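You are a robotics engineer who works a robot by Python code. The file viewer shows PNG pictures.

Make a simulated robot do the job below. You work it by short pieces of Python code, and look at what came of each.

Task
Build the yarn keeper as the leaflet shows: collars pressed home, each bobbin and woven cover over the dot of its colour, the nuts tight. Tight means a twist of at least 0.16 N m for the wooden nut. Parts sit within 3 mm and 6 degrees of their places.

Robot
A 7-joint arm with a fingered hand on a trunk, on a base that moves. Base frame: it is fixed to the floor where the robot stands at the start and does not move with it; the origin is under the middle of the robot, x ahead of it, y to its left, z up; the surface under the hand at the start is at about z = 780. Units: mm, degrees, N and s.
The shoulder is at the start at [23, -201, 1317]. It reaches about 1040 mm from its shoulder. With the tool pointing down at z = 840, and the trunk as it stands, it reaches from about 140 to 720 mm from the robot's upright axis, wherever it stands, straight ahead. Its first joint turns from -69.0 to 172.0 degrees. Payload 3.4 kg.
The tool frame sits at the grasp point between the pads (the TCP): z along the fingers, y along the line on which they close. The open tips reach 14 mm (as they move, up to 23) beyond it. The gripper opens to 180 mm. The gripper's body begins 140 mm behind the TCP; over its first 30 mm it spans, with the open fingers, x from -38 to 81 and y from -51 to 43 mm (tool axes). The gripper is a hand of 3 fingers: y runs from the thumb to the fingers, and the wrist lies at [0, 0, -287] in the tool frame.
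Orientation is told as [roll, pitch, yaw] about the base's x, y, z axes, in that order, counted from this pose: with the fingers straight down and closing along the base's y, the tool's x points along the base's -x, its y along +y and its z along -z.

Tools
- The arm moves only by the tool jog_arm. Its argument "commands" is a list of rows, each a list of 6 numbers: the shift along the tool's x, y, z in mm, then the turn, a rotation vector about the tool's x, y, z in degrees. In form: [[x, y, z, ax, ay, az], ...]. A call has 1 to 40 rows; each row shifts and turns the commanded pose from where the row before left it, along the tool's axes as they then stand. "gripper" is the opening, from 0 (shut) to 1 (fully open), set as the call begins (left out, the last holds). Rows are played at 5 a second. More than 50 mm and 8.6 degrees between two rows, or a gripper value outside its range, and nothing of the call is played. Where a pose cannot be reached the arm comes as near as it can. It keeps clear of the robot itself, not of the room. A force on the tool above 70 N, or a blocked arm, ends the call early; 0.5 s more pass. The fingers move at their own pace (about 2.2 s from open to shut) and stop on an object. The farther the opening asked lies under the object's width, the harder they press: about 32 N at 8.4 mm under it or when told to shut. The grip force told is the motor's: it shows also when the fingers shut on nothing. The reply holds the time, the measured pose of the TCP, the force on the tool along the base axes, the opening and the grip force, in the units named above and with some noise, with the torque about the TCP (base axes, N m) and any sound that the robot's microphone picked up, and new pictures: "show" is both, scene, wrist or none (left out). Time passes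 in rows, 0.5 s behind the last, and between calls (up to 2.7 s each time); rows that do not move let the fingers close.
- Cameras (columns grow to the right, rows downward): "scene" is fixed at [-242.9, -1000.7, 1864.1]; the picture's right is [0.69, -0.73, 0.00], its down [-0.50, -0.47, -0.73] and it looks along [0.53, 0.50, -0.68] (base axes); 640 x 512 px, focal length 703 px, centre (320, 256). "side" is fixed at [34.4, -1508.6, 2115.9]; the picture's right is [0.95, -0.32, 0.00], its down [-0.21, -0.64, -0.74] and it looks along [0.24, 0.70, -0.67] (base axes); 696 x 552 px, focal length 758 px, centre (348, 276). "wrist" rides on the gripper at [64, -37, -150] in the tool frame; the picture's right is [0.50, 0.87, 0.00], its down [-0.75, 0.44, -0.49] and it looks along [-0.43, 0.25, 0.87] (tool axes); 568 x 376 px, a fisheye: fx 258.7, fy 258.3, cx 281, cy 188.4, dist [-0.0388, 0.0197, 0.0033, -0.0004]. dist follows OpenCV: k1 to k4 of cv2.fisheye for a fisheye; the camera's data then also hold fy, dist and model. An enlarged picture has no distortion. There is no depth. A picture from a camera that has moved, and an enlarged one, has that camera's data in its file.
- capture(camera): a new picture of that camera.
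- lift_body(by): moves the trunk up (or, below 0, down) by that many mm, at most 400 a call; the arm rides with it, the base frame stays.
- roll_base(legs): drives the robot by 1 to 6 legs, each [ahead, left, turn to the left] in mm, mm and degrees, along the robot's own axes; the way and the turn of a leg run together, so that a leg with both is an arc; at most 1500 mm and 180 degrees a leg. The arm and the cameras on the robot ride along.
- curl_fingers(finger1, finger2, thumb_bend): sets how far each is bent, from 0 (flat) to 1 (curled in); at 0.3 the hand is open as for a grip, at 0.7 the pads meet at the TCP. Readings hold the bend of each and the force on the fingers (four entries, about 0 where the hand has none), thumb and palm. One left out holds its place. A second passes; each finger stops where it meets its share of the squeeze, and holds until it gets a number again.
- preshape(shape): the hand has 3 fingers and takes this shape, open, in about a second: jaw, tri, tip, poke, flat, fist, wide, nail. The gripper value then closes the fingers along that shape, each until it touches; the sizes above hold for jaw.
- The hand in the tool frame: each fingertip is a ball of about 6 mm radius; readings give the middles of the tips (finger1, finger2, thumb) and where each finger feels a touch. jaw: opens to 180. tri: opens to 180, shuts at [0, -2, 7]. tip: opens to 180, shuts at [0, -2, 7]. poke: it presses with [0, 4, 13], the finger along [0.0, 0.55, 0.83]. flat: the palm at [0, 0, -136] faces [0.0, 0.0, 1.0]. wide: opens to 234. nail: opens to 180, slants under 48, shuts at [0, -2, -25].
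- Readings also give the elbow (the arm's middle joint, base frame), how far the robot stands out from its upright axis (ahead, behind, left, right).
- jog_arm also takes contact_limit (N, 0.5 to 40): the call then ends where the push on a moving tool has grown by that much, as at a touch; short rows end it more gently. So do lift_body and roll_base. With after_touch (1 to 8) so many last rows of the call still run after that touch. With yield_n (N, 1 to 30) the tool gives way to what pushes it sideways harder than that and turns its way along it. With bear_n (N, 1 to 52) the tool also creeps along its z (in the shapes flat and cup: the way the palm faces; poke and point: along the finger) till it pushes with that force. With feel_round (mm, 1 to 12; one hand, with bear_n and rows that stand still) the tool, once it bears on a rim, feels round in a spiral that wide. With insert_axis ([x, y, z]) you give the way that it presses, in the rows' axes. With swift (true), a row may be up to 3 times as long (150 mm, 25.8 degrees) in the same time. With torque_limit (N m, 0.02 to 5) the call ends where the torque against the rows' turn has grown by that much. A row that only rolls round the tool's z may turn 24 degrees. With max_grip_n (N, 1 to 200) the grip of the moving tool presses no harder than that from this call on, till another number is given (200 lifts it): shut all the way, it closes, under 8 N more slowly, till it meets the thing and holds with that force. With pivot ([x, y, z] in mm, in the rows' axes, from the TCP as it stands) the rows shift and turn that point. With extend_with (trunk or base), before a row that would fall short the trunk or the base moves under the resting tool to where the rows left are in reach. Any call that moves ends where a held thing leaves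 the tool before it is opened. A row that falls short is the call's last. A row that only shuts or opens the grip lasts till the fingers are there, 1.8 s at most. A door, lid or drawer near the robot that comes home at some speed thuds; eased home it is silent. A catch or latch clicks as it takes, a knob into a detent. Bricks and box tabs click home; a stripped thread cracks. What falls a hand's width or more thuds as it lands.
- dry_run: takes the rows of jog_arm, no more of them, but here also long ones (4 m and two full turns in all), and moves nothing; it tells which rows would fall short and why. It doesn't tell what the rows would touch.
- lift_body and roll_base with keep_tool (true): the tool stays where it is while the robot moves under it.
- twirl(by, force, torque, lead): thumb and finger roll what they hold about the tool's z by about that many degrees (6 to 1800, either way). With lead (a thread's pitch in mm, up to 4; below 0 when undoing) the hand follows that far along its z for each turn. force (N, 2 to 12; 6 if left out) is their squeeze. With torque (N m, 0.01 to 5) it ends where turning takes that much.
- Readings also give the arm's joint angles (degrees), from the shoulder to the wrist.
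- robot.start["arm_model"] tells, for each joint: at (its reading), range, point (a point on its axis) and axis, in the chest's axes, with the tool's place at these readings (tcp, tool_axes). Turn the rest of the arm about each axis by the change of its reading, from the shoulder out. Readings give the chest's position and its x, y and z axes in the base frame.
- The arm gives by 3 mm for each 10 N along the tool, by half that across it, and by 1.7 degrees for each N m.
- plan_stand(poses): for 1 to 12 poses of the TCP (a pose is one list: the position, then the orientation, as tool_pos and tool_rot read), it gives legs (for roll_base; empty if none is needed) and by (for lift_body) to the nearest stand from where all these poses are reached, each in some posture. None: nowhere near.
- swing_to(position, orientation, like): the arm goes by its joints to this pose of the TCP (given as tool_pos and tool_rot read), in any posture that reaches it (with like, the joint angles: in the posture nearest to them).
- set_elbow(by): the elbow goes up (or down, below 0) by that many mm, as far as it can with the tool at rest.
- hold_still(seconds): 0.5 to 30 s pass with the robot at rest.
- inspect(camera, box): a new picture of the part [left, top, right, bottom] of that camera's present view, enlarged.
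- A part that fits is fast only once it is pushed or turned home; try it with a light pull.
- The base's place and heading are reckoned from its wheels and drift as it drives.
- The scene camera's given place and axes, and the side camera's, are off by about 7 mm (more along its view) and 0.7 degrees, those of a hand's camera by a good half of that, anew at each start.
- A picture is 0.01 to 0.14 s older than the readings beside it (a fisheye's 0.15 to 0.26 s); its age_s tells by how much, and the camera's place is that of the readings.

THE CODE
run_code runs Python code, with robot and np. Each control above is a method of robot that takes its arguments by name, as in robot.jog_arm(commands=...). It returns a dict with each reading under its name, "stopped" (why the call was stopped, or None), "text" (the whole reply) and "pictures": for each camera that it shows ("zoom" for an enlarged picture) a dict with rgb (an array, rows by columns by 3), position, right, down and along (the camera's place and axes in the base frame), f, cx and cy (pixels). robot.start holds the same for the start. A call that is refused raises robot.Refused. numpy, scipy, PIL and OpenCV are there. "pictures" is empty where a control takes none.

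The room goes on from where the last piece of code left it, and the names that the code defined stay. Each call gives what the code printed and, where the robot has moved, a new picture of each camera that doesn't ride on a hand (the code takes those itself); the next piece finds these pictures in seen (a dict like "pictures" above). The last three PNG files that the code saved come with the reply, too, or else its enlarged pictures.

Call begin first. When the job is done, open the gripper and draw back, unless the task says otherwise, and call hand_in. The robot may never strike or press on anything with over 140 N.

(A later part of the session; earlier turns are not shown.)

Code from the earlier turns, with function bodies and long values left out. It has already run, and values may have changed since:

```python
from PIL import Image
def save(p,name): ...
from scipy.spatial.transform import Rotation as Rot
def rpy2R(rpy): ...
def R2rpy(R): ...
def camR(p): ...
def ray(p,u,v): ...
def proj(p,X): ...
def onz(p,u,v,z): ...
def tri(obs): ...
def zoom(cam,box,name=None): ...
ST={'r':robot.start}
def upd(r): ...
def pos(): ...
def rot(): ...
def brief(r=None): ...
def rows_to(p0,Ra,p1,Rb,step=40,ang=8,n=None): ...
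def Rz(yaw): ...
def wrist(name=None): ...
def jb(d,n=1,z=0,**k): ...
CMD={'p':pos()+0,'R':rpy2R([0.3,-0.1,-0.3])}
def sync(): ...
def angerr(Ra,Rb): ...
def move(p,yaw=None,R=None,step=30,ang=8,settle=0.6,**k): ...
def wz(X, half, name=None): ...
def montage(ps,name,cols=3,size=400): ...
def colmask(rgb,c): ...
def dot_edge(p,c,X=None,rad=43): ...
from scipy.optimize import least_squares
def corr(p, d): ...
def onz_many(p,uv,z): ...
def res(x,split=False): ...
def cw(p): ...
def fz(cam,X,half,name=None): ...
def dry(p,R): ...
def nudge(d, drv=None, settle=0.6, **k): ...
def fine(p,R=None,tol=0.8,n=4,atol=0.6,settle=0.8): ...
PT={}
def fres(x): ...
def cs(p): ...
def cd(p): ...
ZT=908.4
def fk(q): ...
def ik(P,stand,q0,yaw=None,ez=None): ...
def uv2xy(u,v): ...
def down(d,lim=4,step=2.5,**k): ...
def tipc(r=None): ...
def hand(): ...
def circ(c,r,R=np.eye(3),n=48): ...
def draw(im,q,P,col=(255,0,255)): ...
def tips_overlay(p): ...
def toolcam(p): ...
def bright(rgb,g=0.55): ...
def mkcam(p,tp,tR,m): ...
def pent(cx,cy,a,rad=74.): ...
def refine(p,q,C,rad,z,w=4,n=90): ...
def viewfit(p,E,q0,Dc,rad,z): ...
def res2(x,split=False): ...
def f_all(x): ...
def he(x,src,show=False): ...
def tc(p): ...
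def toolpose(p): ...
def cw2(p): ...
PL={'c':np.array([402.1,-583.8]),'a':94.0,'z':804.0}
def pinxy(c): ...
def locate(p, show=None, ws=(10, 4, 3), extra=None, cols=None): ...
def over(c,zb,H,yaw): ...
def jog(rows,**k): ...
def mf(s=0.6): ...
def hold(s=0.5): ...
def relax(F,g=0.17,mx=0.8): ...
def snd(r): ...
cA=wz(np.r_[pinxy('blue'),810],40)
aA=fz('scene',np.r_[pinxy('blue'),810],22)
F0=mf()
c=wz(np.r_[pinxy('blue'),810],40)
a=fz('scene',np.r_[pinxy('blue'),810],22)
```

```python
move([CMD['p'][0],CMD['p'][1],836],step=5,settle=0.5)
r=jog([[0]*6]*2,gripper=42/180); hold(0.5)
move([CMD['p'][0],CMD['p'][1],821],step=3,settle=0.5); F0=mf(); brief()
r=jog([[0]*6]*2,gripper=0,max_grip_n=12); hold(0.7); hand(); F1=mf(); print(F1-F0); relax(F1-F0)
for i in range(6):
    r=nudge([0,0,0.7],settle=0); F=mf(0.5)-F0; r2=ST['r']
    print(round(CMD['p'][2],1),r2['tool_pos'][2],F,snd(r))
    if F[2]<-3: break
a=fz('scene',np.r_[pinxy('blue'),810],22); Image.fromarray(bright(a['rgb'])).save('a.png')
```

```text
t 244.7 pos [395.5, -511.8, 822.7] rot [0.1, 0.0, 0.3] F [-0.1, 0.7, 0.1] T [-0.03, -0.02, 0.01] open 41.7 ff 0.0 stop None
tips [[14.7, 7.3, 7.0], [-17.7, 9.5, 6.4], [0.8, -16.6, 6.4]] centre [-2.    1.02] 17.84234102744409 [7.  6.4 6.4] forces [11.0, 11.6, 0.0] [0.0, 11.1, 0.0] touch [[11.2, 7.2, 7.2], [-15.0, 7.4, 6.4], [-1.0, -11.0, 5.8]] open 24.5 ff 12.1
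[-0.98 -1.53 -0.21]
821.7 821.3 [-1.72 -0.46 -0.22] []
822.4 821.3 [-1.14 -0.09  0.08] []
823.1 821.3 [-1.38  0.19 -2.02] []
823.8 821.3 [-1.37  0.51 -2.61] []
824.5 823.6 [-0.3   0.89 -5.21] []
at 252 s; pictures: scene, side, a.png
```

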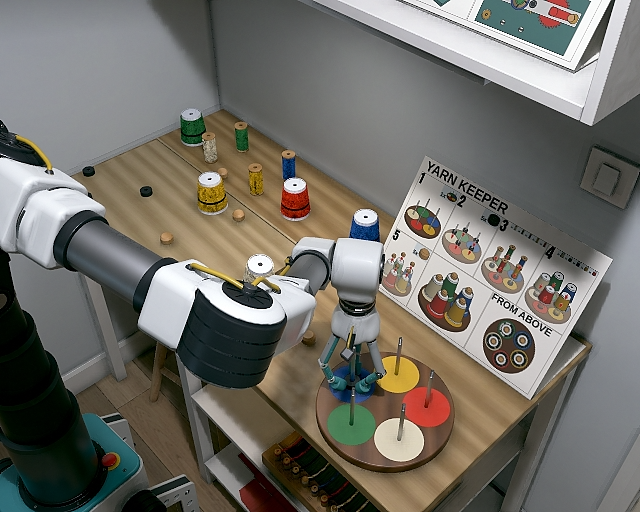

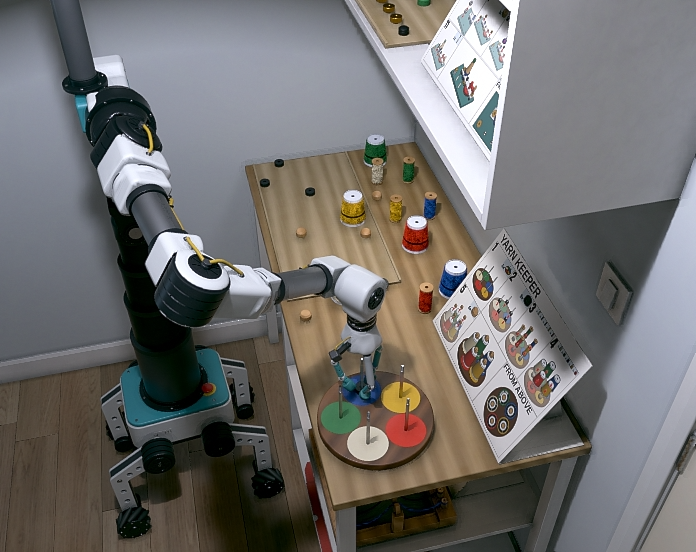

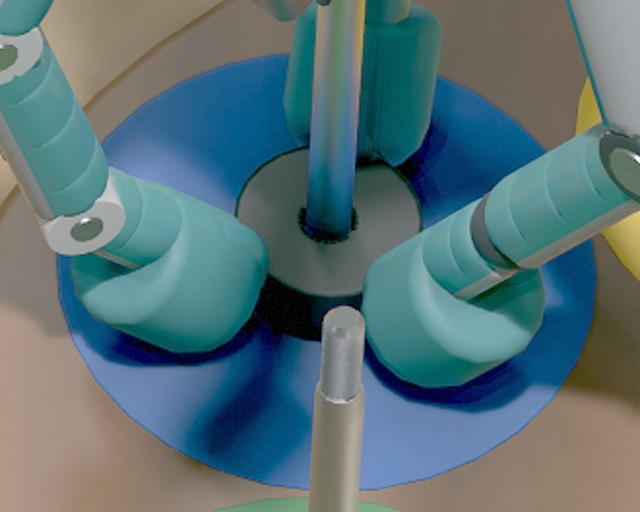

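```python
def grip(mm,wait=0.5,**k):
    r=jog([[0]*6]*2,gripper=mm/180,**k)
    if wait: hold(wait)
    return r
def goz(z,step=8,settle=0,**k): return move([CMD['p'][0],CMD['p'][1],z],step=step,settle=settle,**k)
def press_top(Fmax=28):
    grip(42); goz(838,5); grip(11); F0=mf()
    r=down(16,lim=3,step=1.0); z0=pos()[2]; out=[]
    for i in range(10):
        r=jog([list(CMD['R'].T@np.array([0,0,-1.]))+[0,0,0]]*(3 if i<3 else 1)); F=mf(0.5)-F0
        out.append((float(round(F[2],1)),float(pos()[2])))
        if snd(r): print(snd(r))
        if F[2]>Fmax: break
    print('press: touch z',z0,out,'touch',ST['r'].get('touch'))
    goz(840,4); grip(36); goz(945,15,0.5)
nudge([0,0,-3]); press_top(); brief()
p=wz([*PL['c'],804],125); P,R,x,inl=locate(p); print(P,x,inl); CMD['p']=P; CMD['R']=R
def resync(n=3):
    # average the two independent position readings
    p=wrist(); P,R=toolpose(p); CMD['p']=P; CMD['R']=R; return P
move([430,-300,950],yaw=0,settle=0)
move([500,200,950],yaw=0,gripper=56/180,settle=0.5); print(CMD['p']-resync())
move([508,249,850],yaw=0,step=20,settle=1.0); brief(); print(CMD['p']-toolpose(wrist())[0])
pa=wz(PT['c4'],45); Image.fromarray(bright(pa['rgb'])).save('a.png')
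```

```text
press: touch z 839.4 [(0.2, 836.9), (0.6, 833.1), (0.9, 830.7), (4.1, 829.6), (5.1, 830.0), (7.6, 829.9), (9.0, 829.4), (12.4, 829.6), (13.6, 831.1), (14.6, 830.6)] touch [[10.5, 6.4, 14.1], [-9.6, 5.2, 13.6], None]
t 276.6 pos [395.5, -512.9, 944.4] rot [0.1, -0.1, 0.3] F [0.0, 0.2, -0.9] T [0.02, -0.02, -0.04] open 35.8 ff 0.1 stop None
[ 394.97 -512.55  944.21] [-1.57  0.65  0.37  0.04 -0.02  0.29] 497
[-1.6  -0.31 -0.07]
t 286.7 pos [510.1, 247.3, 849.7] rot [0.1, 0.0, -0.3] F [0.5, -0.4, 0.3] T [0.0, -0.01, -0.02] open 55.7 ff 0.0 stop None
[-1.93  1.35  0.85]
at 287 s; pictures: scene, side, a.png
```

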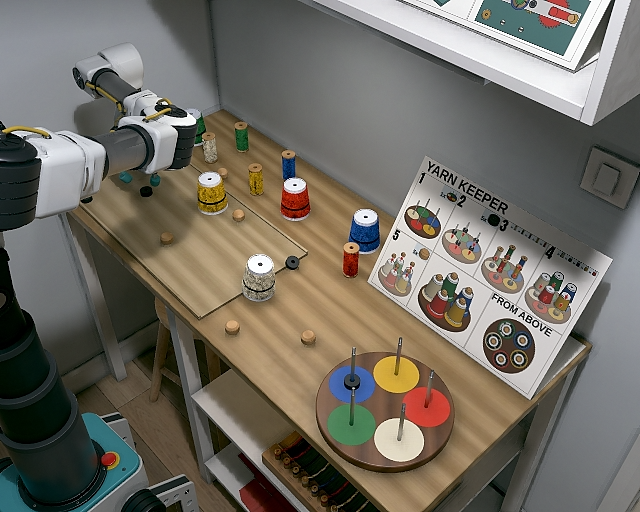

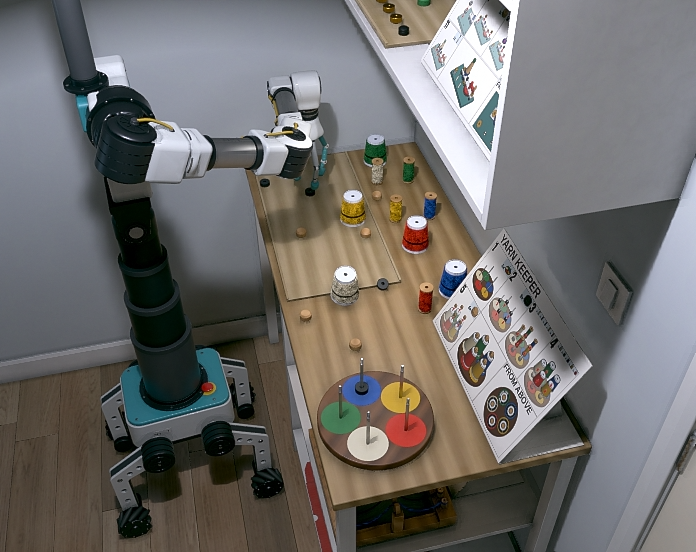

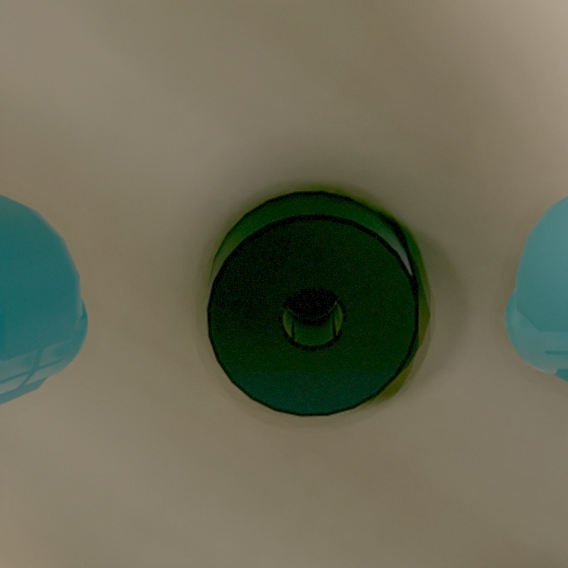

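```python
def touch_down(d,lim=3,step=1.0,F0=None):
    F0=mf() if F0 is None else F0
    zend=CMD['p'][2]-d
    for i in range(6):
        rem=CMD['p'][2]-zend
        if rem<0.3: return False
        r=down(rem,lim=lim,step=step)
        if not r['stopped']: return False
        F=mf(0.5)-F0; ff=ST['r']['finger forces']
        if np.linalg.norm(F)>1.2: return True
        r=nudge([0,0,-1.0],settle=0); F=mf(0.5)-F0
        if np.linalg.norm(F)>1.0: return True
    return True
def adopt(p):
    P,R=toolpose(p); CMD['p']=P.copy(); CMD['R']=R.copy()
adopt(pa); X=onz(cw2(pa),313,318,800); print(X)
move([X[0],X[1],825],yaw=0,step=8,settle=0.5); grip(48); goz(810,4,0.5)
t=touch_down(12); print(t,CMD['p']); brief(); hand()
nudge([0,0,2.0])
p=wz(X,55); Image.fromarray(bright(tips_overlay(p))).save('a.png')
```

```text
[506.92 250.   800.  ]
True [506.92 250.   802.2 ]
t 296.6 pos [506.8, 249.3, 802.1] rot [0.1, 0.1, 0.2] F [1.0, 0.9, 2.0] T [0.05, -0.03, -0.01] open 48.4 ff 0.0 stop None
tips [[26.1, 16.1, 6.8], [-26.8, 15.1, 7.1], [0.5, -29.7, 6.9]] centre [-0.07  0.67] 30.377268820789084 [6.8 7.1 6.9] forces [0.7, 1.5, 0.0] [0.1, 0.0, 0.0] touch [[25.8, 14.8, 14.4], [-26.6, 14.9, 15.0], None] open 48.4 ff 0.0
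at 298 s; pictures: scene, side, a.png
```

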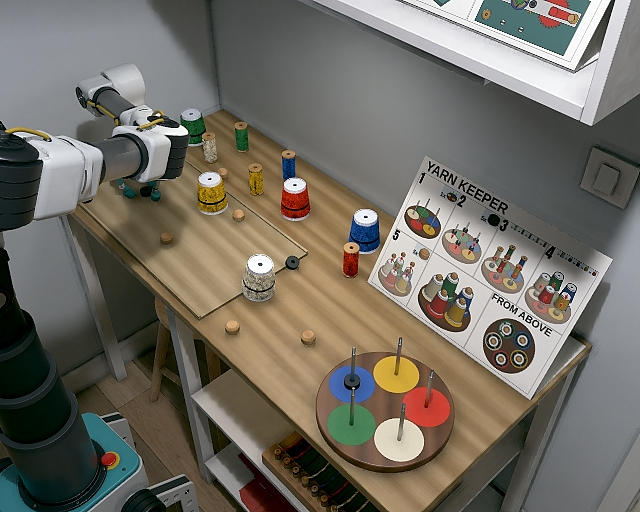

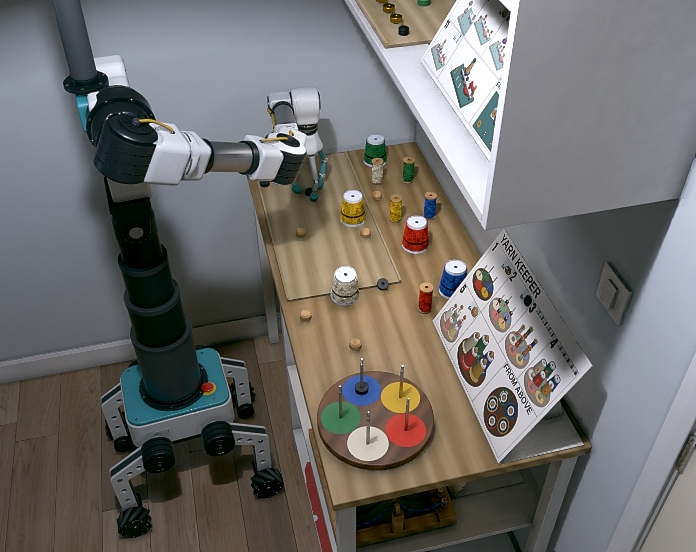

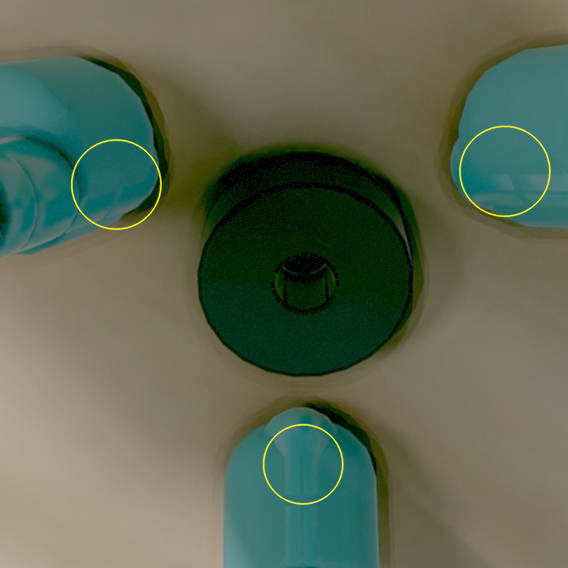

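```python
def fitcirc(p,q,c0,rad,ws=(14,6,3),freez=True,gam=0.55,n=160,extra=None,zprior=None):
    pp={'rgb':bright(p['rgb'],gam)}; c=np.array(c0,float)
    for w in ws:
        E=refine(pp,q,c[:2],rad,c[2],w=w,n=n)
        def f(x):
            z=x[2] if freez else c0[2]
            o=np.linalg.norm(onz_many(q,E,z)[:,:2]-x[:2],axis=1)-rad
            return np.r_[o,(x[2]-c0[2])*(0.02 if zprior is None else zprior)]
        s=least_squares(f,c,loss='cauchy',f_scale=0.3 if w>7 else 0.12); c=s.x
    return c,int((np.abs(s.fun)<0.15).sum())
def held_collar(z0=4.0):
    p=wz(pos()+[0,0,-6],36); q=tc(p); c0=tipc()[0]
    c,inl=fitcirc(p,q,[c0[0],c0[1],z0],14.9)
    im=bright(p['rgb']); draw(im,q,circ(c,14.9)); draw(im,q,circ(c+[0,0,12],14.9),(0,255,255)); draw(im,q,circ(c,4.1))
    print('collar in hand',c,inl,'tips',c0)
    return c,im
r=grip(0,0.8,max_grip_n=15); hand()
goz(816,4); goz(950,20)
move([430,-300,950],yaw=0,settle=0)
move([*pinxy('yellow'),945],yaw=0,settle=1.0); brief(); hand()
c,im=held_collar(); Image.fromarray(im).save('a.png')
```

```text
tips [[15.6, 9.4, 6.3], [-17.0, 10.8, 6.9], [-0.7, -15.6, 5.9]] centre [-1.03  2.43] 18.03160905191692 [6.3 6.9 5.9] forces [12.2, 13.8, 0.0] [0.0, 14.4, 0.0] touch [[12.1, 9.0, 7.3], [-15.0, 8.7, 7.5], [0.3, -11.3, 5.9]] open 24.8 ff 15.2
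t 312.4 pos [474.1, -554.5, 946.3] rot [-0.4, 0.0, 0.3] F [0.0, -0.1, -0.5] T [-0.02, 0.0, 0.0] open 23.2 ff 15.1 stop None
tips [[14.6, 8.1, 6.7], [-17.4, 10.9, 7.2], [0.5, -14.6, 6.5]] centre [-2.    2.68] 17.459368791879402 [6.7 7.2 6.5] forces [12.6, 15.2, 0.0] [0.0, 13.8, 0.0] touch [[11.8, 9.0, 7.3], [-15.0, 8.3, 6.7], [-0.3, -12.1, 6.8]] open 23.2 ff 15.1
collar in hand [-2.18  2.4   3.11] 104 tips [-2.    2.68]
at 312 s; pictures: scene, side, a.png
```

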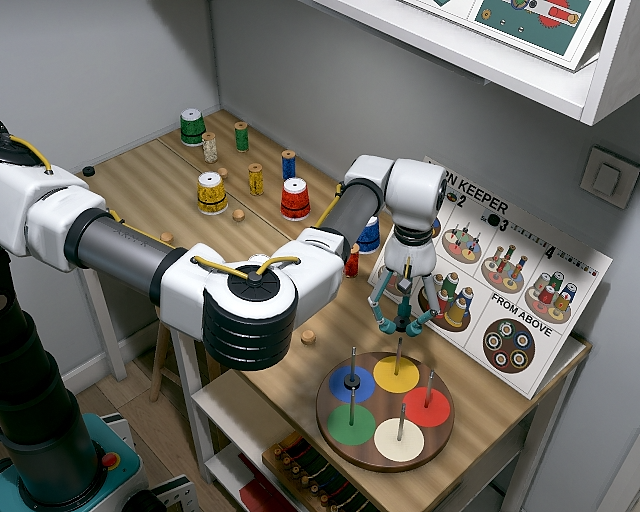

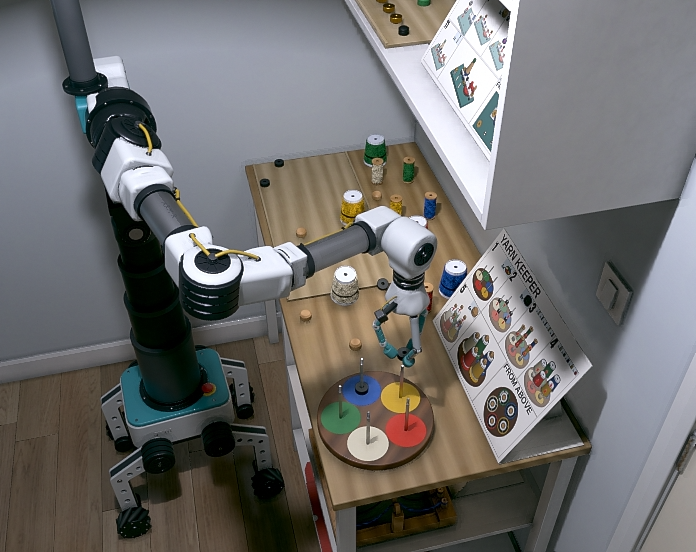

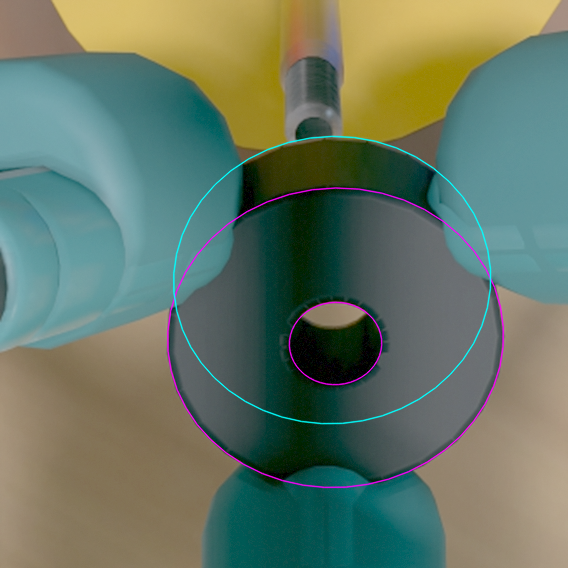

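```python
def look(half=125,show=None):
    p=wz([*PL['c'],804],half); P,R,x,inl=locate(p,show)
    ok=inl>100 and np.linalg.norm(x[:3])<8
    if ok: CMD['p']=P.copy(); CMD['R']=R.copy()
    else: print('locate doubtful',x,inl)
    return P,R,x,inl,ok
def align(c,H,yaw,gap=6,tol=0.35,n=4):
    tgt=np.r_[pinxy(c),ZT+gap]
    for i in range(n):
        P,R,x,inl,ok=look()
        if not ok: return False
        e=P+R@H-tgt; print(' align err',e,'tilt',R2rpy(R)[:2],'x',x[:3],inl)
        if np.hypot(e[0],e[1])<tol and abs(e[2])<1.5: return True
        Rt=Rz(yaw) if angerr(R,Rz(yaw))>0.6 else R
        move(tgt-Rt@H,R=Rt,step=8,settle=0.8)
    return np.hypot(e[0],e[1])<1.0
def slide(zend,F0,lim=7,stage=15,step=2,tries=10,verbose=True):
    # go down to zend, easing sideways; at a catch, lift a little and try nearby
    pat=[(0.6,0),(-0.3,0.52),(-0.3,-0.52),(0.5,0.87),(-1,0),(0.5,-0.87),(1.2,0),(-0.6,1.04),(-0.6,-1.04),(0,0)]; k=0; base=None; log=[]
    while CMD['p'][2]-zend>0.3:
        r=down(min(stage,CMD['p'][2]-zend),lim=lim,step=step); F=mf(0.5)-F0
        log.append((float(round(CMD['p'][2],1)),[float(round(f,1)) for f in F],bool(r['stopped'])))
        if r['stopped'] or F[2]>3:
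            if k>=tries: print('slide gave up',log); return False
            if base is None or base[2]-CMD['p'][2]>3: base=CMD['p'].copy(); kk=0
            if np.hypot(F[0],F[1])>1.2:
                d=F[:2]/np.hypot(F[0],F[1])*0.7; base[:2]=CMD['p'][:2]+d; xy=base[:2]
            else: xy=base[:2]+pat[kk%len(pat)]; kk+=1
            k+=1; nudge([0,0,2.5],settle=0); nudge([*(xy-CMD['p'][:2]),0],settle=0)
        else: relax(F)
    if verbose: print(' slide',log)
    return True
def collar_on(col,c,yaw=0):
    H=c+[0,0,12]
    if not align(col,H,yaw): print('not aligned'); return False
    F0=mf(); zt=ZT+H[2]
    if not slide(zt-11,F0,lim=5,step=1.0,tries=0): return False
    if not slide(zt-26,F0,lim=7,step=1.0): return False
    if not slide(PL['z']+H[2]+4,F0): return False
    t=touch_down(8,lim=4,F0=F0); print('bottom',t,CMD['p'],mf()-F0)
    nudge([0,0,0.7],settle=0)
    press_top(); return True
def press_top(Fmax=27):
    grip(42); goz(837,5); grip(11); F0=mf()
    touch_down(14,F0=F0); z0=pos()[2]; out=[]
    for i in range(12):
        r=jog([list(CMD['R'].T@np.array([0,0,-1.]))+[0,0,0]]*(3 if i<3 else 2)); F=mf(0.5)-F0
        out.append((float(round(F[2],1)),float(pos()[2])))
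        if snd(r): print(snd(r))
        if F[2]>Fmax: break
    print('press: touch z',z0,out,'touch',ST['r'].get('touch'))
    goz(840,4); grip(36); goz(945,15,0.5)
print(collar_on('yellow',c))
a=fz('scene',np.r_[PL['c'],830],70,'a.png')
```

```text
align err [ 4.53  4.65 16.86] tilt [-0.45  0.04] x [-1.54  0.62  0.95] 486
 align err [-0.   -0.76  0.75] tilt [0.39 0.13] x [-0.95  0.86  1.59] 476
 align err [0.45 0.2  0.07] tilt [0.37 0.14] x [-0.86  1.95  1.  ] 469
 align err [-0.6  -0.25 -0.57] tilt [0.38 0.14] x [-0.58  0.84  0.69] 472
 slide [(914.5, [-0.2, 0.3, 0.2], False), (912.5, [-0.3, 0.0, -0.1], False)]
 slide [(897.5, [-0.5, -0.1, 0.1], False)]
 slide [(882.5, [0.2, -0.2, 0.1], False), (867.5, [0.2, -0.7, -0.2], False), (852.5, [0.0, -0.2, -0.2], False), (837.5, [-0.3, 0.3, -0.5], False), (823.1, [-0.1, -0.1, -0.0], False)]
bottom True [ 468.43 -558.64  817.2 ] [-0.81 -1.71  1.97]
press: touch z 830.7 [(5.5, 830.1), (11.5, 830.8), (16.1, 830.5), (21.8, 830.8), (24.0, 830.6), (28.2, 830.6)] touch [[10.5, 3.9, 13.3], [-9.8, 5.1, 14.0], None]
True
at 374 s; pictures: scene, side, a.png
```

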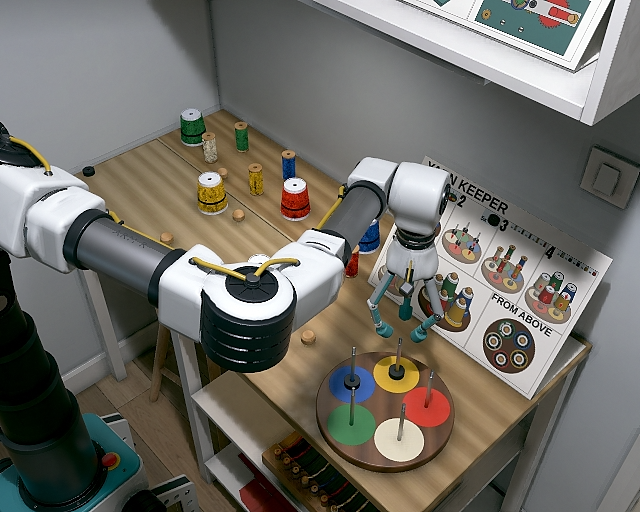

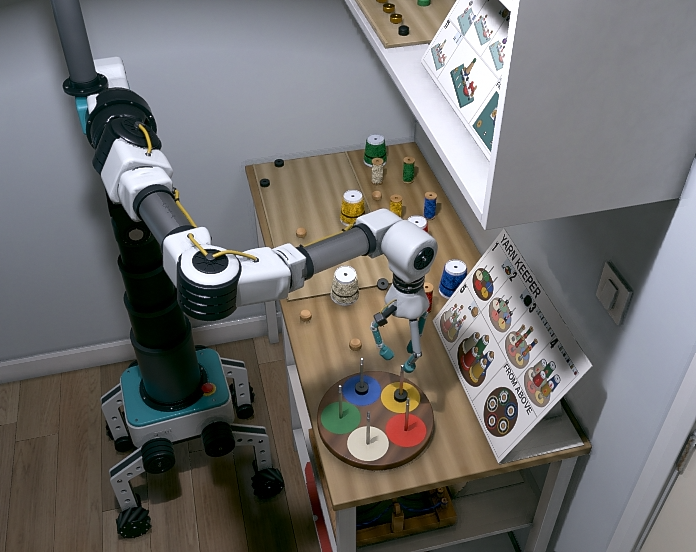

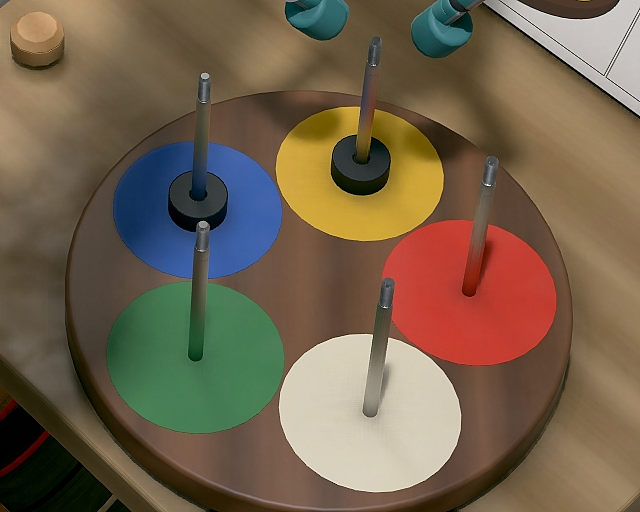

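```python
move([560,-200,945],yaw=-30,gripper=60/180,settle=0)
move([568,-195,900],yaw=-30,step=15,settle=1.0); brief()
pa=wz(PT['c5'],36)
move([568,-195,900],yaw=60,step=15,settle=1.0); brief()
pb=wz(PT['c5'],36)
a=fz('side',PT['c5'],14); b=fz('scene',PT['c5'],14)
Image.fromarray(np.hstack([bright(pa['rgb']),bright(pb['rgb'])])).save('a.png')
montage([bright(a['rgb'][:,72:624]),bright(b['rgb'][:,64:576])],'b.png',cols=2,size=400)
```

```text
t 379.9 pos [569.7, -194.6, 899.9] rot [-0.1, 0.0, -30.1] F [-0.9, -0.3, -0.4] T [-0.01, 0.0, 0.0] open 60.6 ff 0.0 stop None
t 383.8 pos [568.1, -195.6, 899.2] rot [0.4, 0.1, 59.7] F [-0.1, 0.5, 0.2] T [-0.02, 0.0, -0.01] open 60.6 ff 0.1 stop None
at 384 s; pictures: scene, side, a.png, b.png
```

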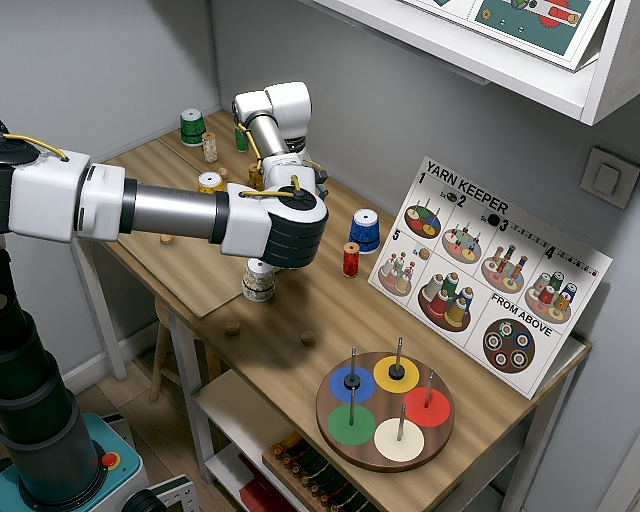

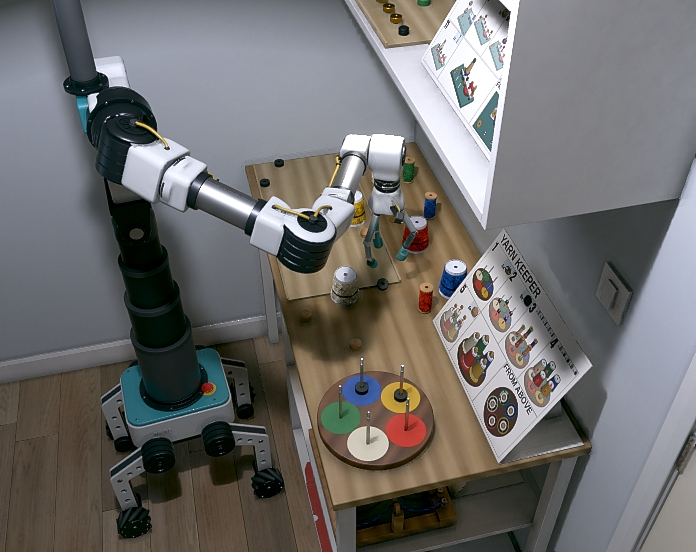

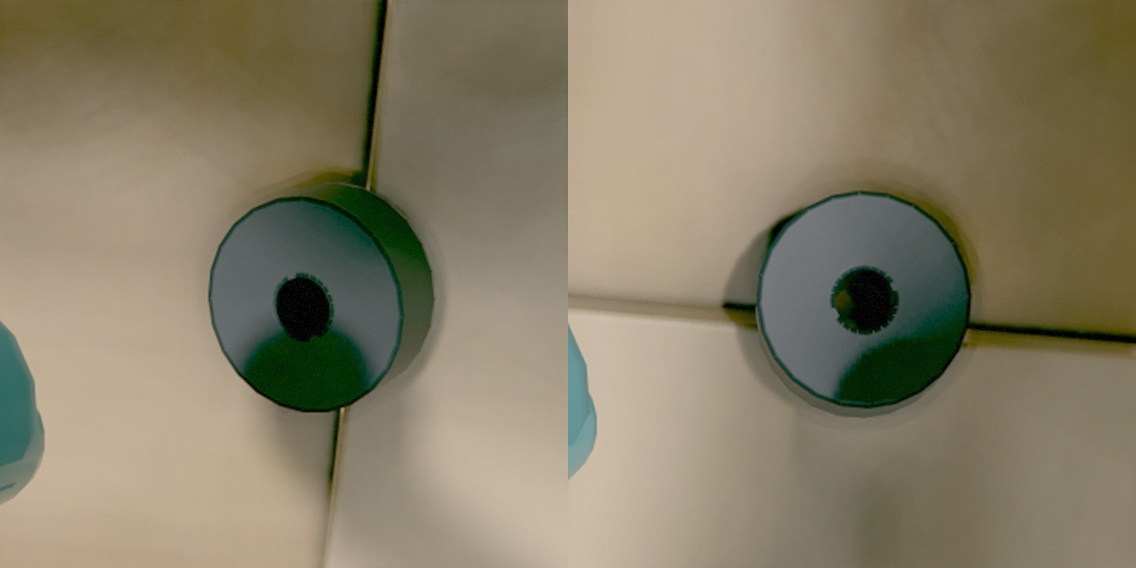

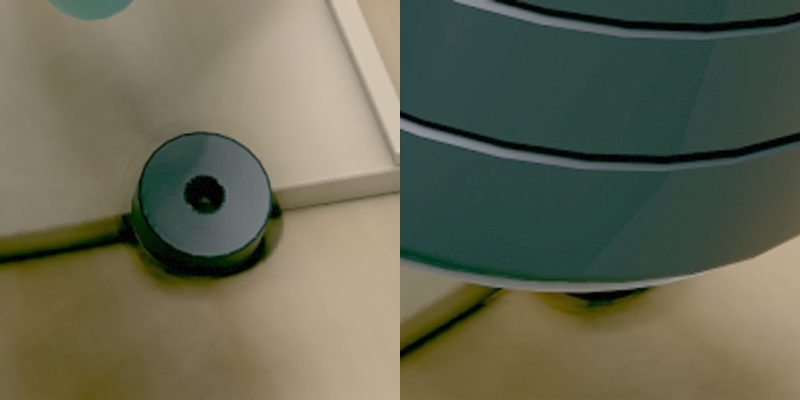

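```python
def tiltR(ax,ay): return Rot.from_rotvec(np.radians([ax,ay,0])).as_matrix()
def subcam(q,c,R):
    t=dict(q); t['position']=R.T@(np.array(q['position'])-c)
    for k in ('right','down','along'): t[k]=R.T@np.array(q[k])
    return t
def fit3d(views,x0,circs,ws=(12,6,3),gam=0.55,n=140,prior=None):
    # x: centre(3), tilt(2); circs: list of (radius, offset along the axis[, arc filter])
    x=np.array(x0,float); ims=[{'rgb':bright(p['rgb'],gam)} for p,q in views]
    for w in ws:
        R=tiltR(*x[3:5]); E=[]
        for im,(p,q) in zip(ims,views):
            sq=subcam(q,x[:3],R); Ev=[]
            for cc in circs:
                e=refine(im,sq,np.zeros(2),cc[0],cc[1],w=w,n=n)
                if len(cc)>2 and len(e):
                    Pm=onz_many(sq,e,cc[1])[:,:2]; d=sq['position'][:2]/np.linalg.norm(sq['position'][:2])
                    e=e[(Pm@d)/cc[0]>cc[2]]
                Ev.append(e)
            E.append(Ev)
        def f(x):
            R=tiltR(*x[3:5]); o=[]
            for Ev,(p,q) in zip(E,views):
                sq=subcam(q,x[:3],R)
                for e,cc in zip(Ev,circs):
                    if len(e): o.append(np.linalg.norm(onz_many(sq,e,cc[1])[:,:2],axis=1)-cc[0])
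            if prior is not None: o.append((x-np.array(x0))*np.array(prior))
            return np.concatenate(o)
        s=least_squares(f,x,loss='cauchy',f_scale=0.35 if w>7 else 0.12); x=s.x
    return x,int((np.abs(s.fun)<0.15).sum())
def show3d(views,x,circs,gam=0.55):
    out=[]
    for p,q in views:
        im=bright(p['rgb'],gam); R=tiltR(*x[3:5])
        for cc in circs: draw(im,q,circ(x[:3]+R@[0,0,cc[1]],cc[0],R))
        out.append(im)
    return np.hstack(out)
V=[(pa,cw2(pa)),(pb,cw2(pb))]
X,e=tri([(V[0][1],304,307),(V[1][1],865-568,300)]); print(X,e)
x,inl=fit3d(V,np.r_[X,22,-2],[(14.9,0)]); print(x,inl,tiltR(*x[3:])@[0,0,1])
Image.fromarray(show3d(V,x,[(14.9,0),(14.9,-12),(4.1,0)])).save('a.png')
```

```text
[ 567.83 -195.5   794.62] [0.35, 0.35]
[ 568.03 -195.64  794.91   28.     -2.23] 189 [-0.04 -0.47  0.88]
at 384 s; pictures: a.png
```

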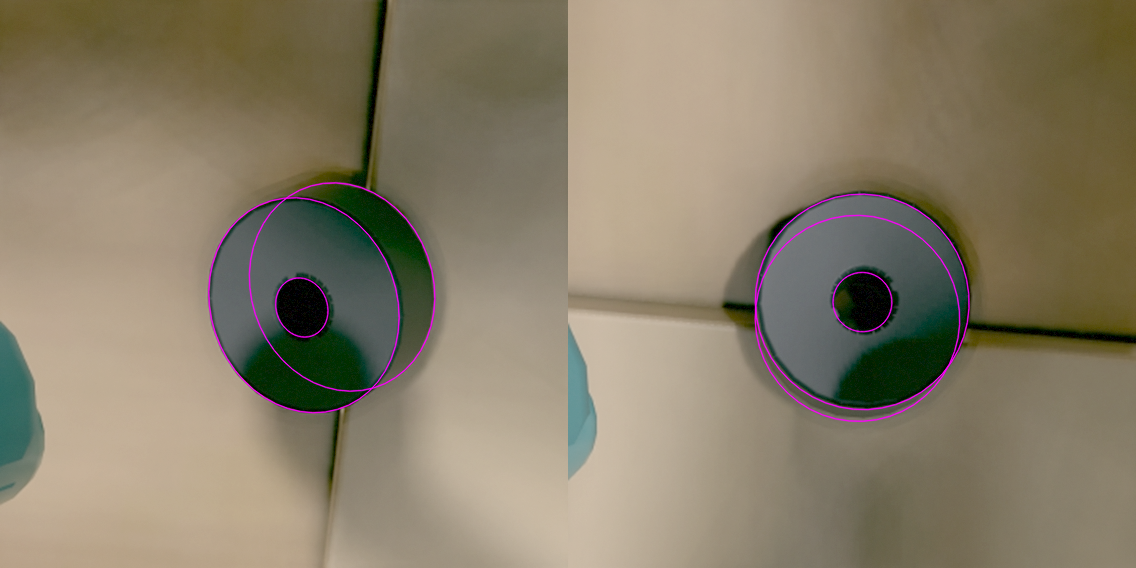

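```python
x5=x.copy(); Rg=tiltR(27,-2.2)@Rz(-65); axu=-Rg[:,2]
print(dry(x5[:3]+axu*4,Rg))
move([568,-215,915],yaw=-65,settle=0)
move(x5[:3]+axu*100,R=Rg,step=15,ang=5,settle=0.5); print(ST['r']['joint angles'],ST['r']['elbow'])
move(x5[:3]+axu*45,R=Rg,step=10,settle=0.5); grip(46,0.8); brief()
pc=wz(x5[:3],40)
V=[(pa,cw2(pa)),(pb,cw2(pb)),(pc,cw2(pc))]
x,inl=fit3d(V,x5,[(14.9,0),(14.9,-12,0.6)]); print(x,inl)
x1,inl=fit3d(V[2:],x,[(14.9,0),(14.9,-12,0.6)]); print(x1,inl)
Image.fromarray(show3d(V[2:],x1,[(14.9,0),(14.9,-12),(4.1,0)])).save('a.png')
```

```text
every row is in reach
fingertips at the last pose, as now bent (base frame): [[571.0, -162.0, 808.0], [599.0, -214.0, 783.0], [537.0, -208.0, 784.0]]
[50.9, 56.7, -59.6, 99.7, 89.5, -71.8, 9.0] [213.9, -507.4, 1179.3]
t 394.0 pos [569.2, -216.2, 833.4] rot [14.3, 23.2, -62.0] F [-0.1, 0.3, 0.2] T [-0.01, -0.03, -0.03] open 44.7 ff 0.0 stop None
[ 568.2  -195.61  794.83   25.86   -0.2 ] 265
[ 569.01 -195.36  795.08   26.46   -1.21] 124
at 394 s; pictures: scene, side, a.png
```

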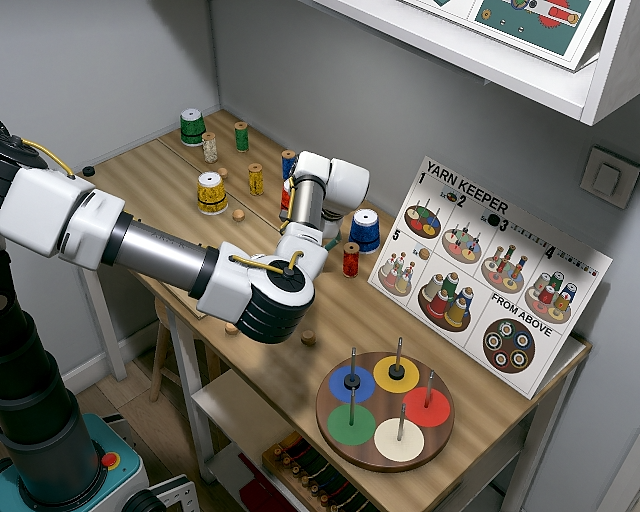

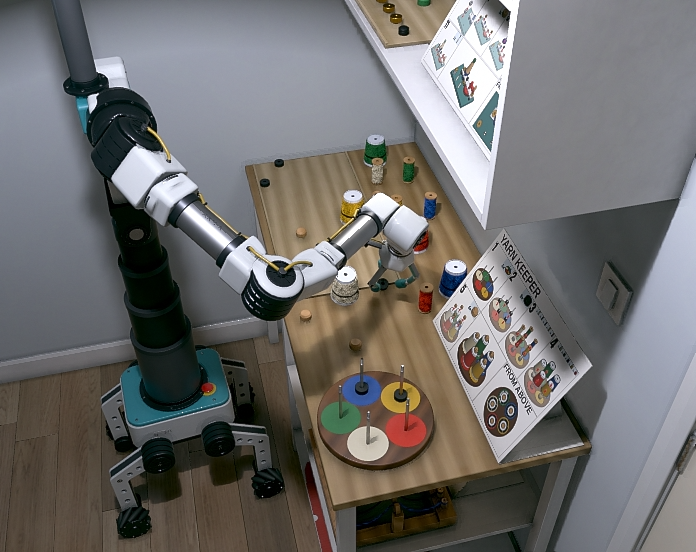

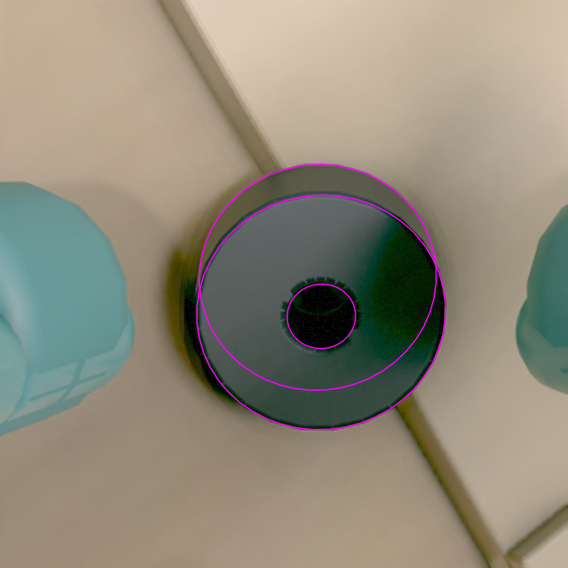

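```python
adopt(pc); Rg=tiltR(26.3,-1.2)@Rz(-65); axu=-Rg[:,2]; Xc=np.array([568.7,-195.8,795.8])
move(Xc+axu*20,R=Rg,step=8,settle=0.5); grip(40); F0=mf()
for i in range(3):
    r=jog([[0,0,0.8,0,0,0]]*int(max(1,((CMD['p']-Xc)@axu+1)/0.8)),contact_limit=3); F=mf()-F0
    print((CMD['p']-Xc)@axu,F,r['stopped'])
    if np.linalg.norm(F)>1 or not r['stopped']: break
hand()
p=wz(Xc,50); q=tc(p); c,inl=fitcirc(p,q,[0,0,(CMD['p']-Xc)@axu],14.9); print(c,inl)
im=bright(p['rgb']); draw(im,q,circ(c,14.9)); Image.fromarray(im).save('a.png')
```

```text
5.745118818704931 [-0.37 -0.5   2.08] stopped in row 24: the force on the tool changed by as much as was asked; the commanded pose now lies on the row's line, as far along as the tool got
tips [[22.0, 13.4, 7.3], [-22.1, 12.7, 6.2], [0.1, -25.8, 6.9]] centre [ 0.16 -0.12] 25.684593998792938 [7.3 6.2 6.9] forces [0.1, 2.1, 0.0] [0.1, 0.0, 0.1] touch [None, [-23.2, 9.4, 15.0], None] open 39.5 ff 0.0
[-0.61  0.62  4.67] 107
at 404 s; pictures: scene, side, a.png
```

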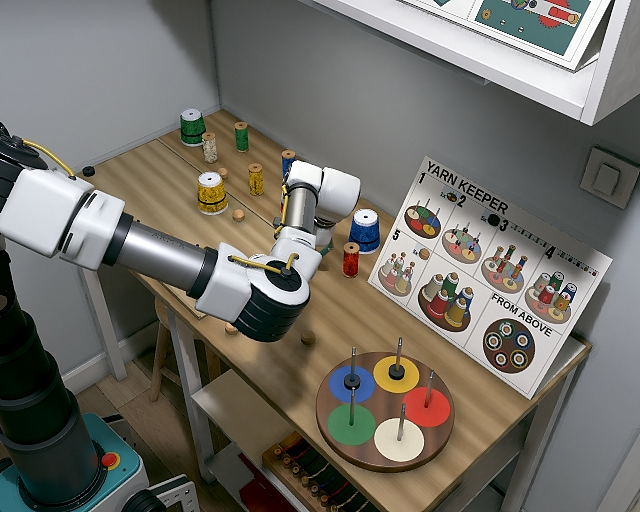

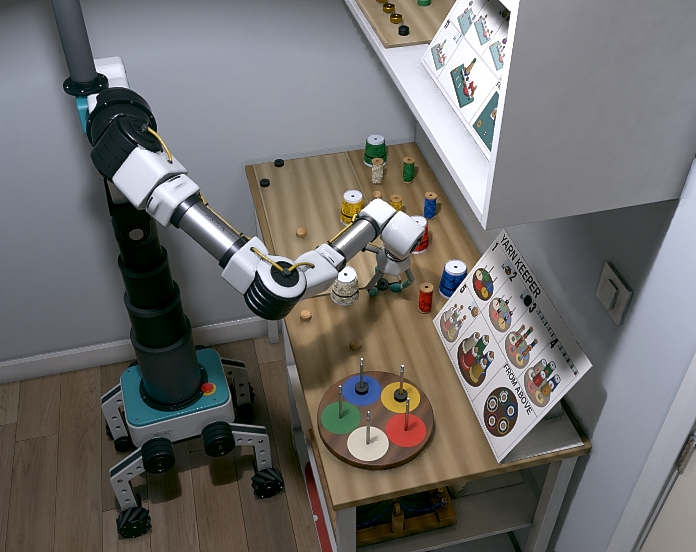

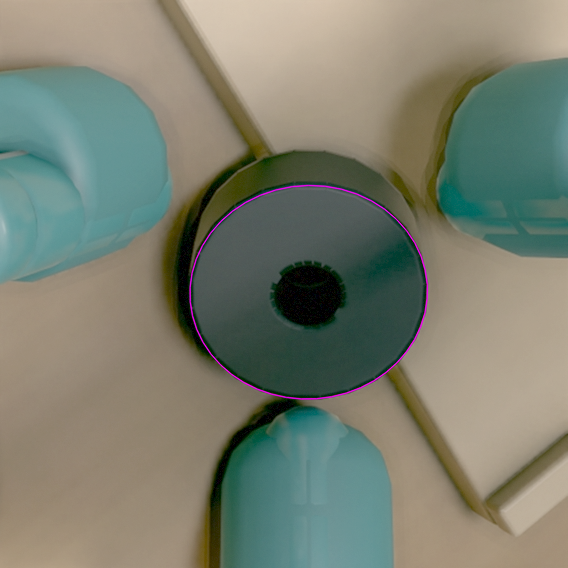

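```python
r=jog([[0,0,0.3,0,0,0],[0,0,0.3,0,0,0],[0]*6],gripper=0,max_grip_n=7); hold(1.0); hand(); print(mf()-F0)
if 20<ST['r']['opening']<32:
    r=jog([[0,0,-3,0,0,0]]*4); hold(0.5); hand()
    move(CMD['p']+[0,-5,25],step=6,settle=0)
    move([568,-200,890],yaw=-65,step=12,ang=5,settle=0.8); hand()
    p=wz(pos()+[0,0,-8],36); q=tc(p); V=[(p,q)]
    x,inl=fit3d(V,[*tipc()[0],5,0,0],[(14.9,0),(14.9,12,0.7)]); print(x,inl)
    Image.fromarray(show3d(V,x,[(14.9,0),(14.9,12),(4.1,0)])).save('a.png')
```

```text
tips [[16.5, 8.7, 6.4], [-15.7, 8.3, 7.3], [0.1, -17.7, 5.7]] centre [0.5  0.34] 18.04910345971787 [6.4 7.3 5.7] forces [5.9, 6.5, 0.0] [0.0, 6.0, 0.1] touch [[12.5, 8.1, 7.5], [-13.2, 7.7, 8.2], [-1.2, -14.0, 6.4]] open 26.7 ff 7.0
[ 0.4  -0.37  0.4 ]
tips [[16.2, 10.2, 6.9], [-15.7, 8.3, 7.3], [0.2, -18.2, 7.3]] centre [0.79 0.17] 18.383822033445096 [6.9 7.3 7.3] forces [4.1, 5.2, 0.1] [0.0, 3.9, 0.0] touch [[11.9, 8.2, 7.2], [-12.3, 6.7, 8.0], [-1.0, -14.1, 6.6]] open 25.9 ff 5.2
tips [[16.6, 9.1, 6.8], [-15.7, 8.3, 7.3], [0.2, -18.2, 7.3]] centre [0.66 0.1 ] 18.30369231302977 [6.8 7.3 7.3] forces [4.2, 4.9, 0.0] [0.1, 3.8, 0.0] touch [[12.7, 8.5, 7.1], [-12.7, 6.7, 7.6], [-0.7, -13.9, 7.0]] open 25.7 ff 5.1
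[ 0.05  0.32  2.4  -5.11 -6.8 ] 83
at 412 s; pictures: scene, side, a.png
```

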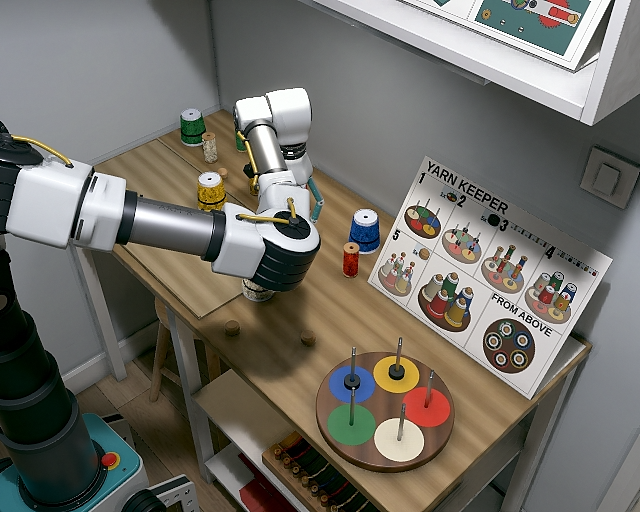

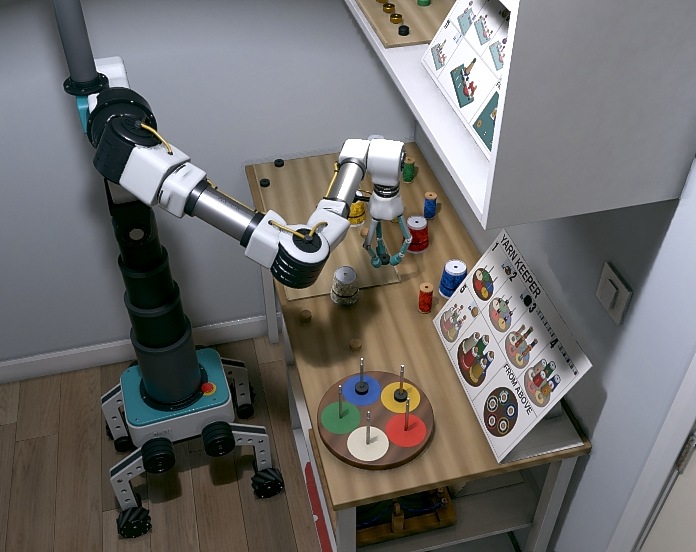

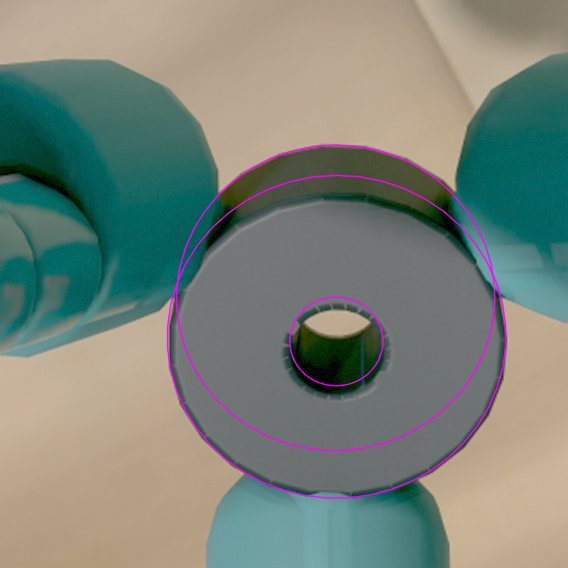

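```python
move([530,-320,880],yaw=0,settle=0); goz(808,10,0.5)
t=touch_down(20,lim=3); print(t,CMD['p']); brief(); hand()
grip(46); t=touch_down(5); print('table',t,CMD['p'],pos()); hand(); nudge([0,0,1.8])
p=wz(pos()+[0,0,-4],45); q=tc(p); c,inl=fitcirc(p,q,[0,0,3.5],14.9); print(c,inl)
im=bright(p['rgb']); draw(im,q,circ(c,14.9)); Image.fromarray(im).save('a.png')
```

```text
True [ 530.  -320.   793.1]
t 422.0 pos [528.8, -318.0, 793.2] rot [-0.1, -0.1, 0.1] F [0.3, 0.4, 2.2] T [0.02, -0.02, -0.01] open 25.6 ff 5.2 stop None
tips [[15.8, 9.8, 7.2], [-17.0, 8.4, 6.6], [-0.2, -17.7, 6.0]] centre [-0.24  0.73] 18.429449236332687 [7.2 6.6 6. ] forces [3.8, 7.0, 0.0] [0.1, 4.5, 0.0] touch [[11.9, 8.6, 7.2], [-14.2, 8.1, 9.2], [-0.8, -13.9, 7.3]] open 25.6 ff 5.2
table True [ 530. -320.  793.] [ 528.9 -320.2  795.2]
tips [[25.1, 15.1, 7.0], [-25.5, 14.7, 6.8], [-0.7, -30.1, 6.4]] centre [-0.08 -0.49] 29.614951606976145 [7.  6.8 6.4] forces [2.7, 0.0, 0.0] [0.1, 0.0, 0.1] touch [[24.9, 13.8, 14.7], None, None] open 46.6 ff 0.0
[-0.91 -0.1   3.65] 127
at 429 s; pictures: scene, side, a.png
```

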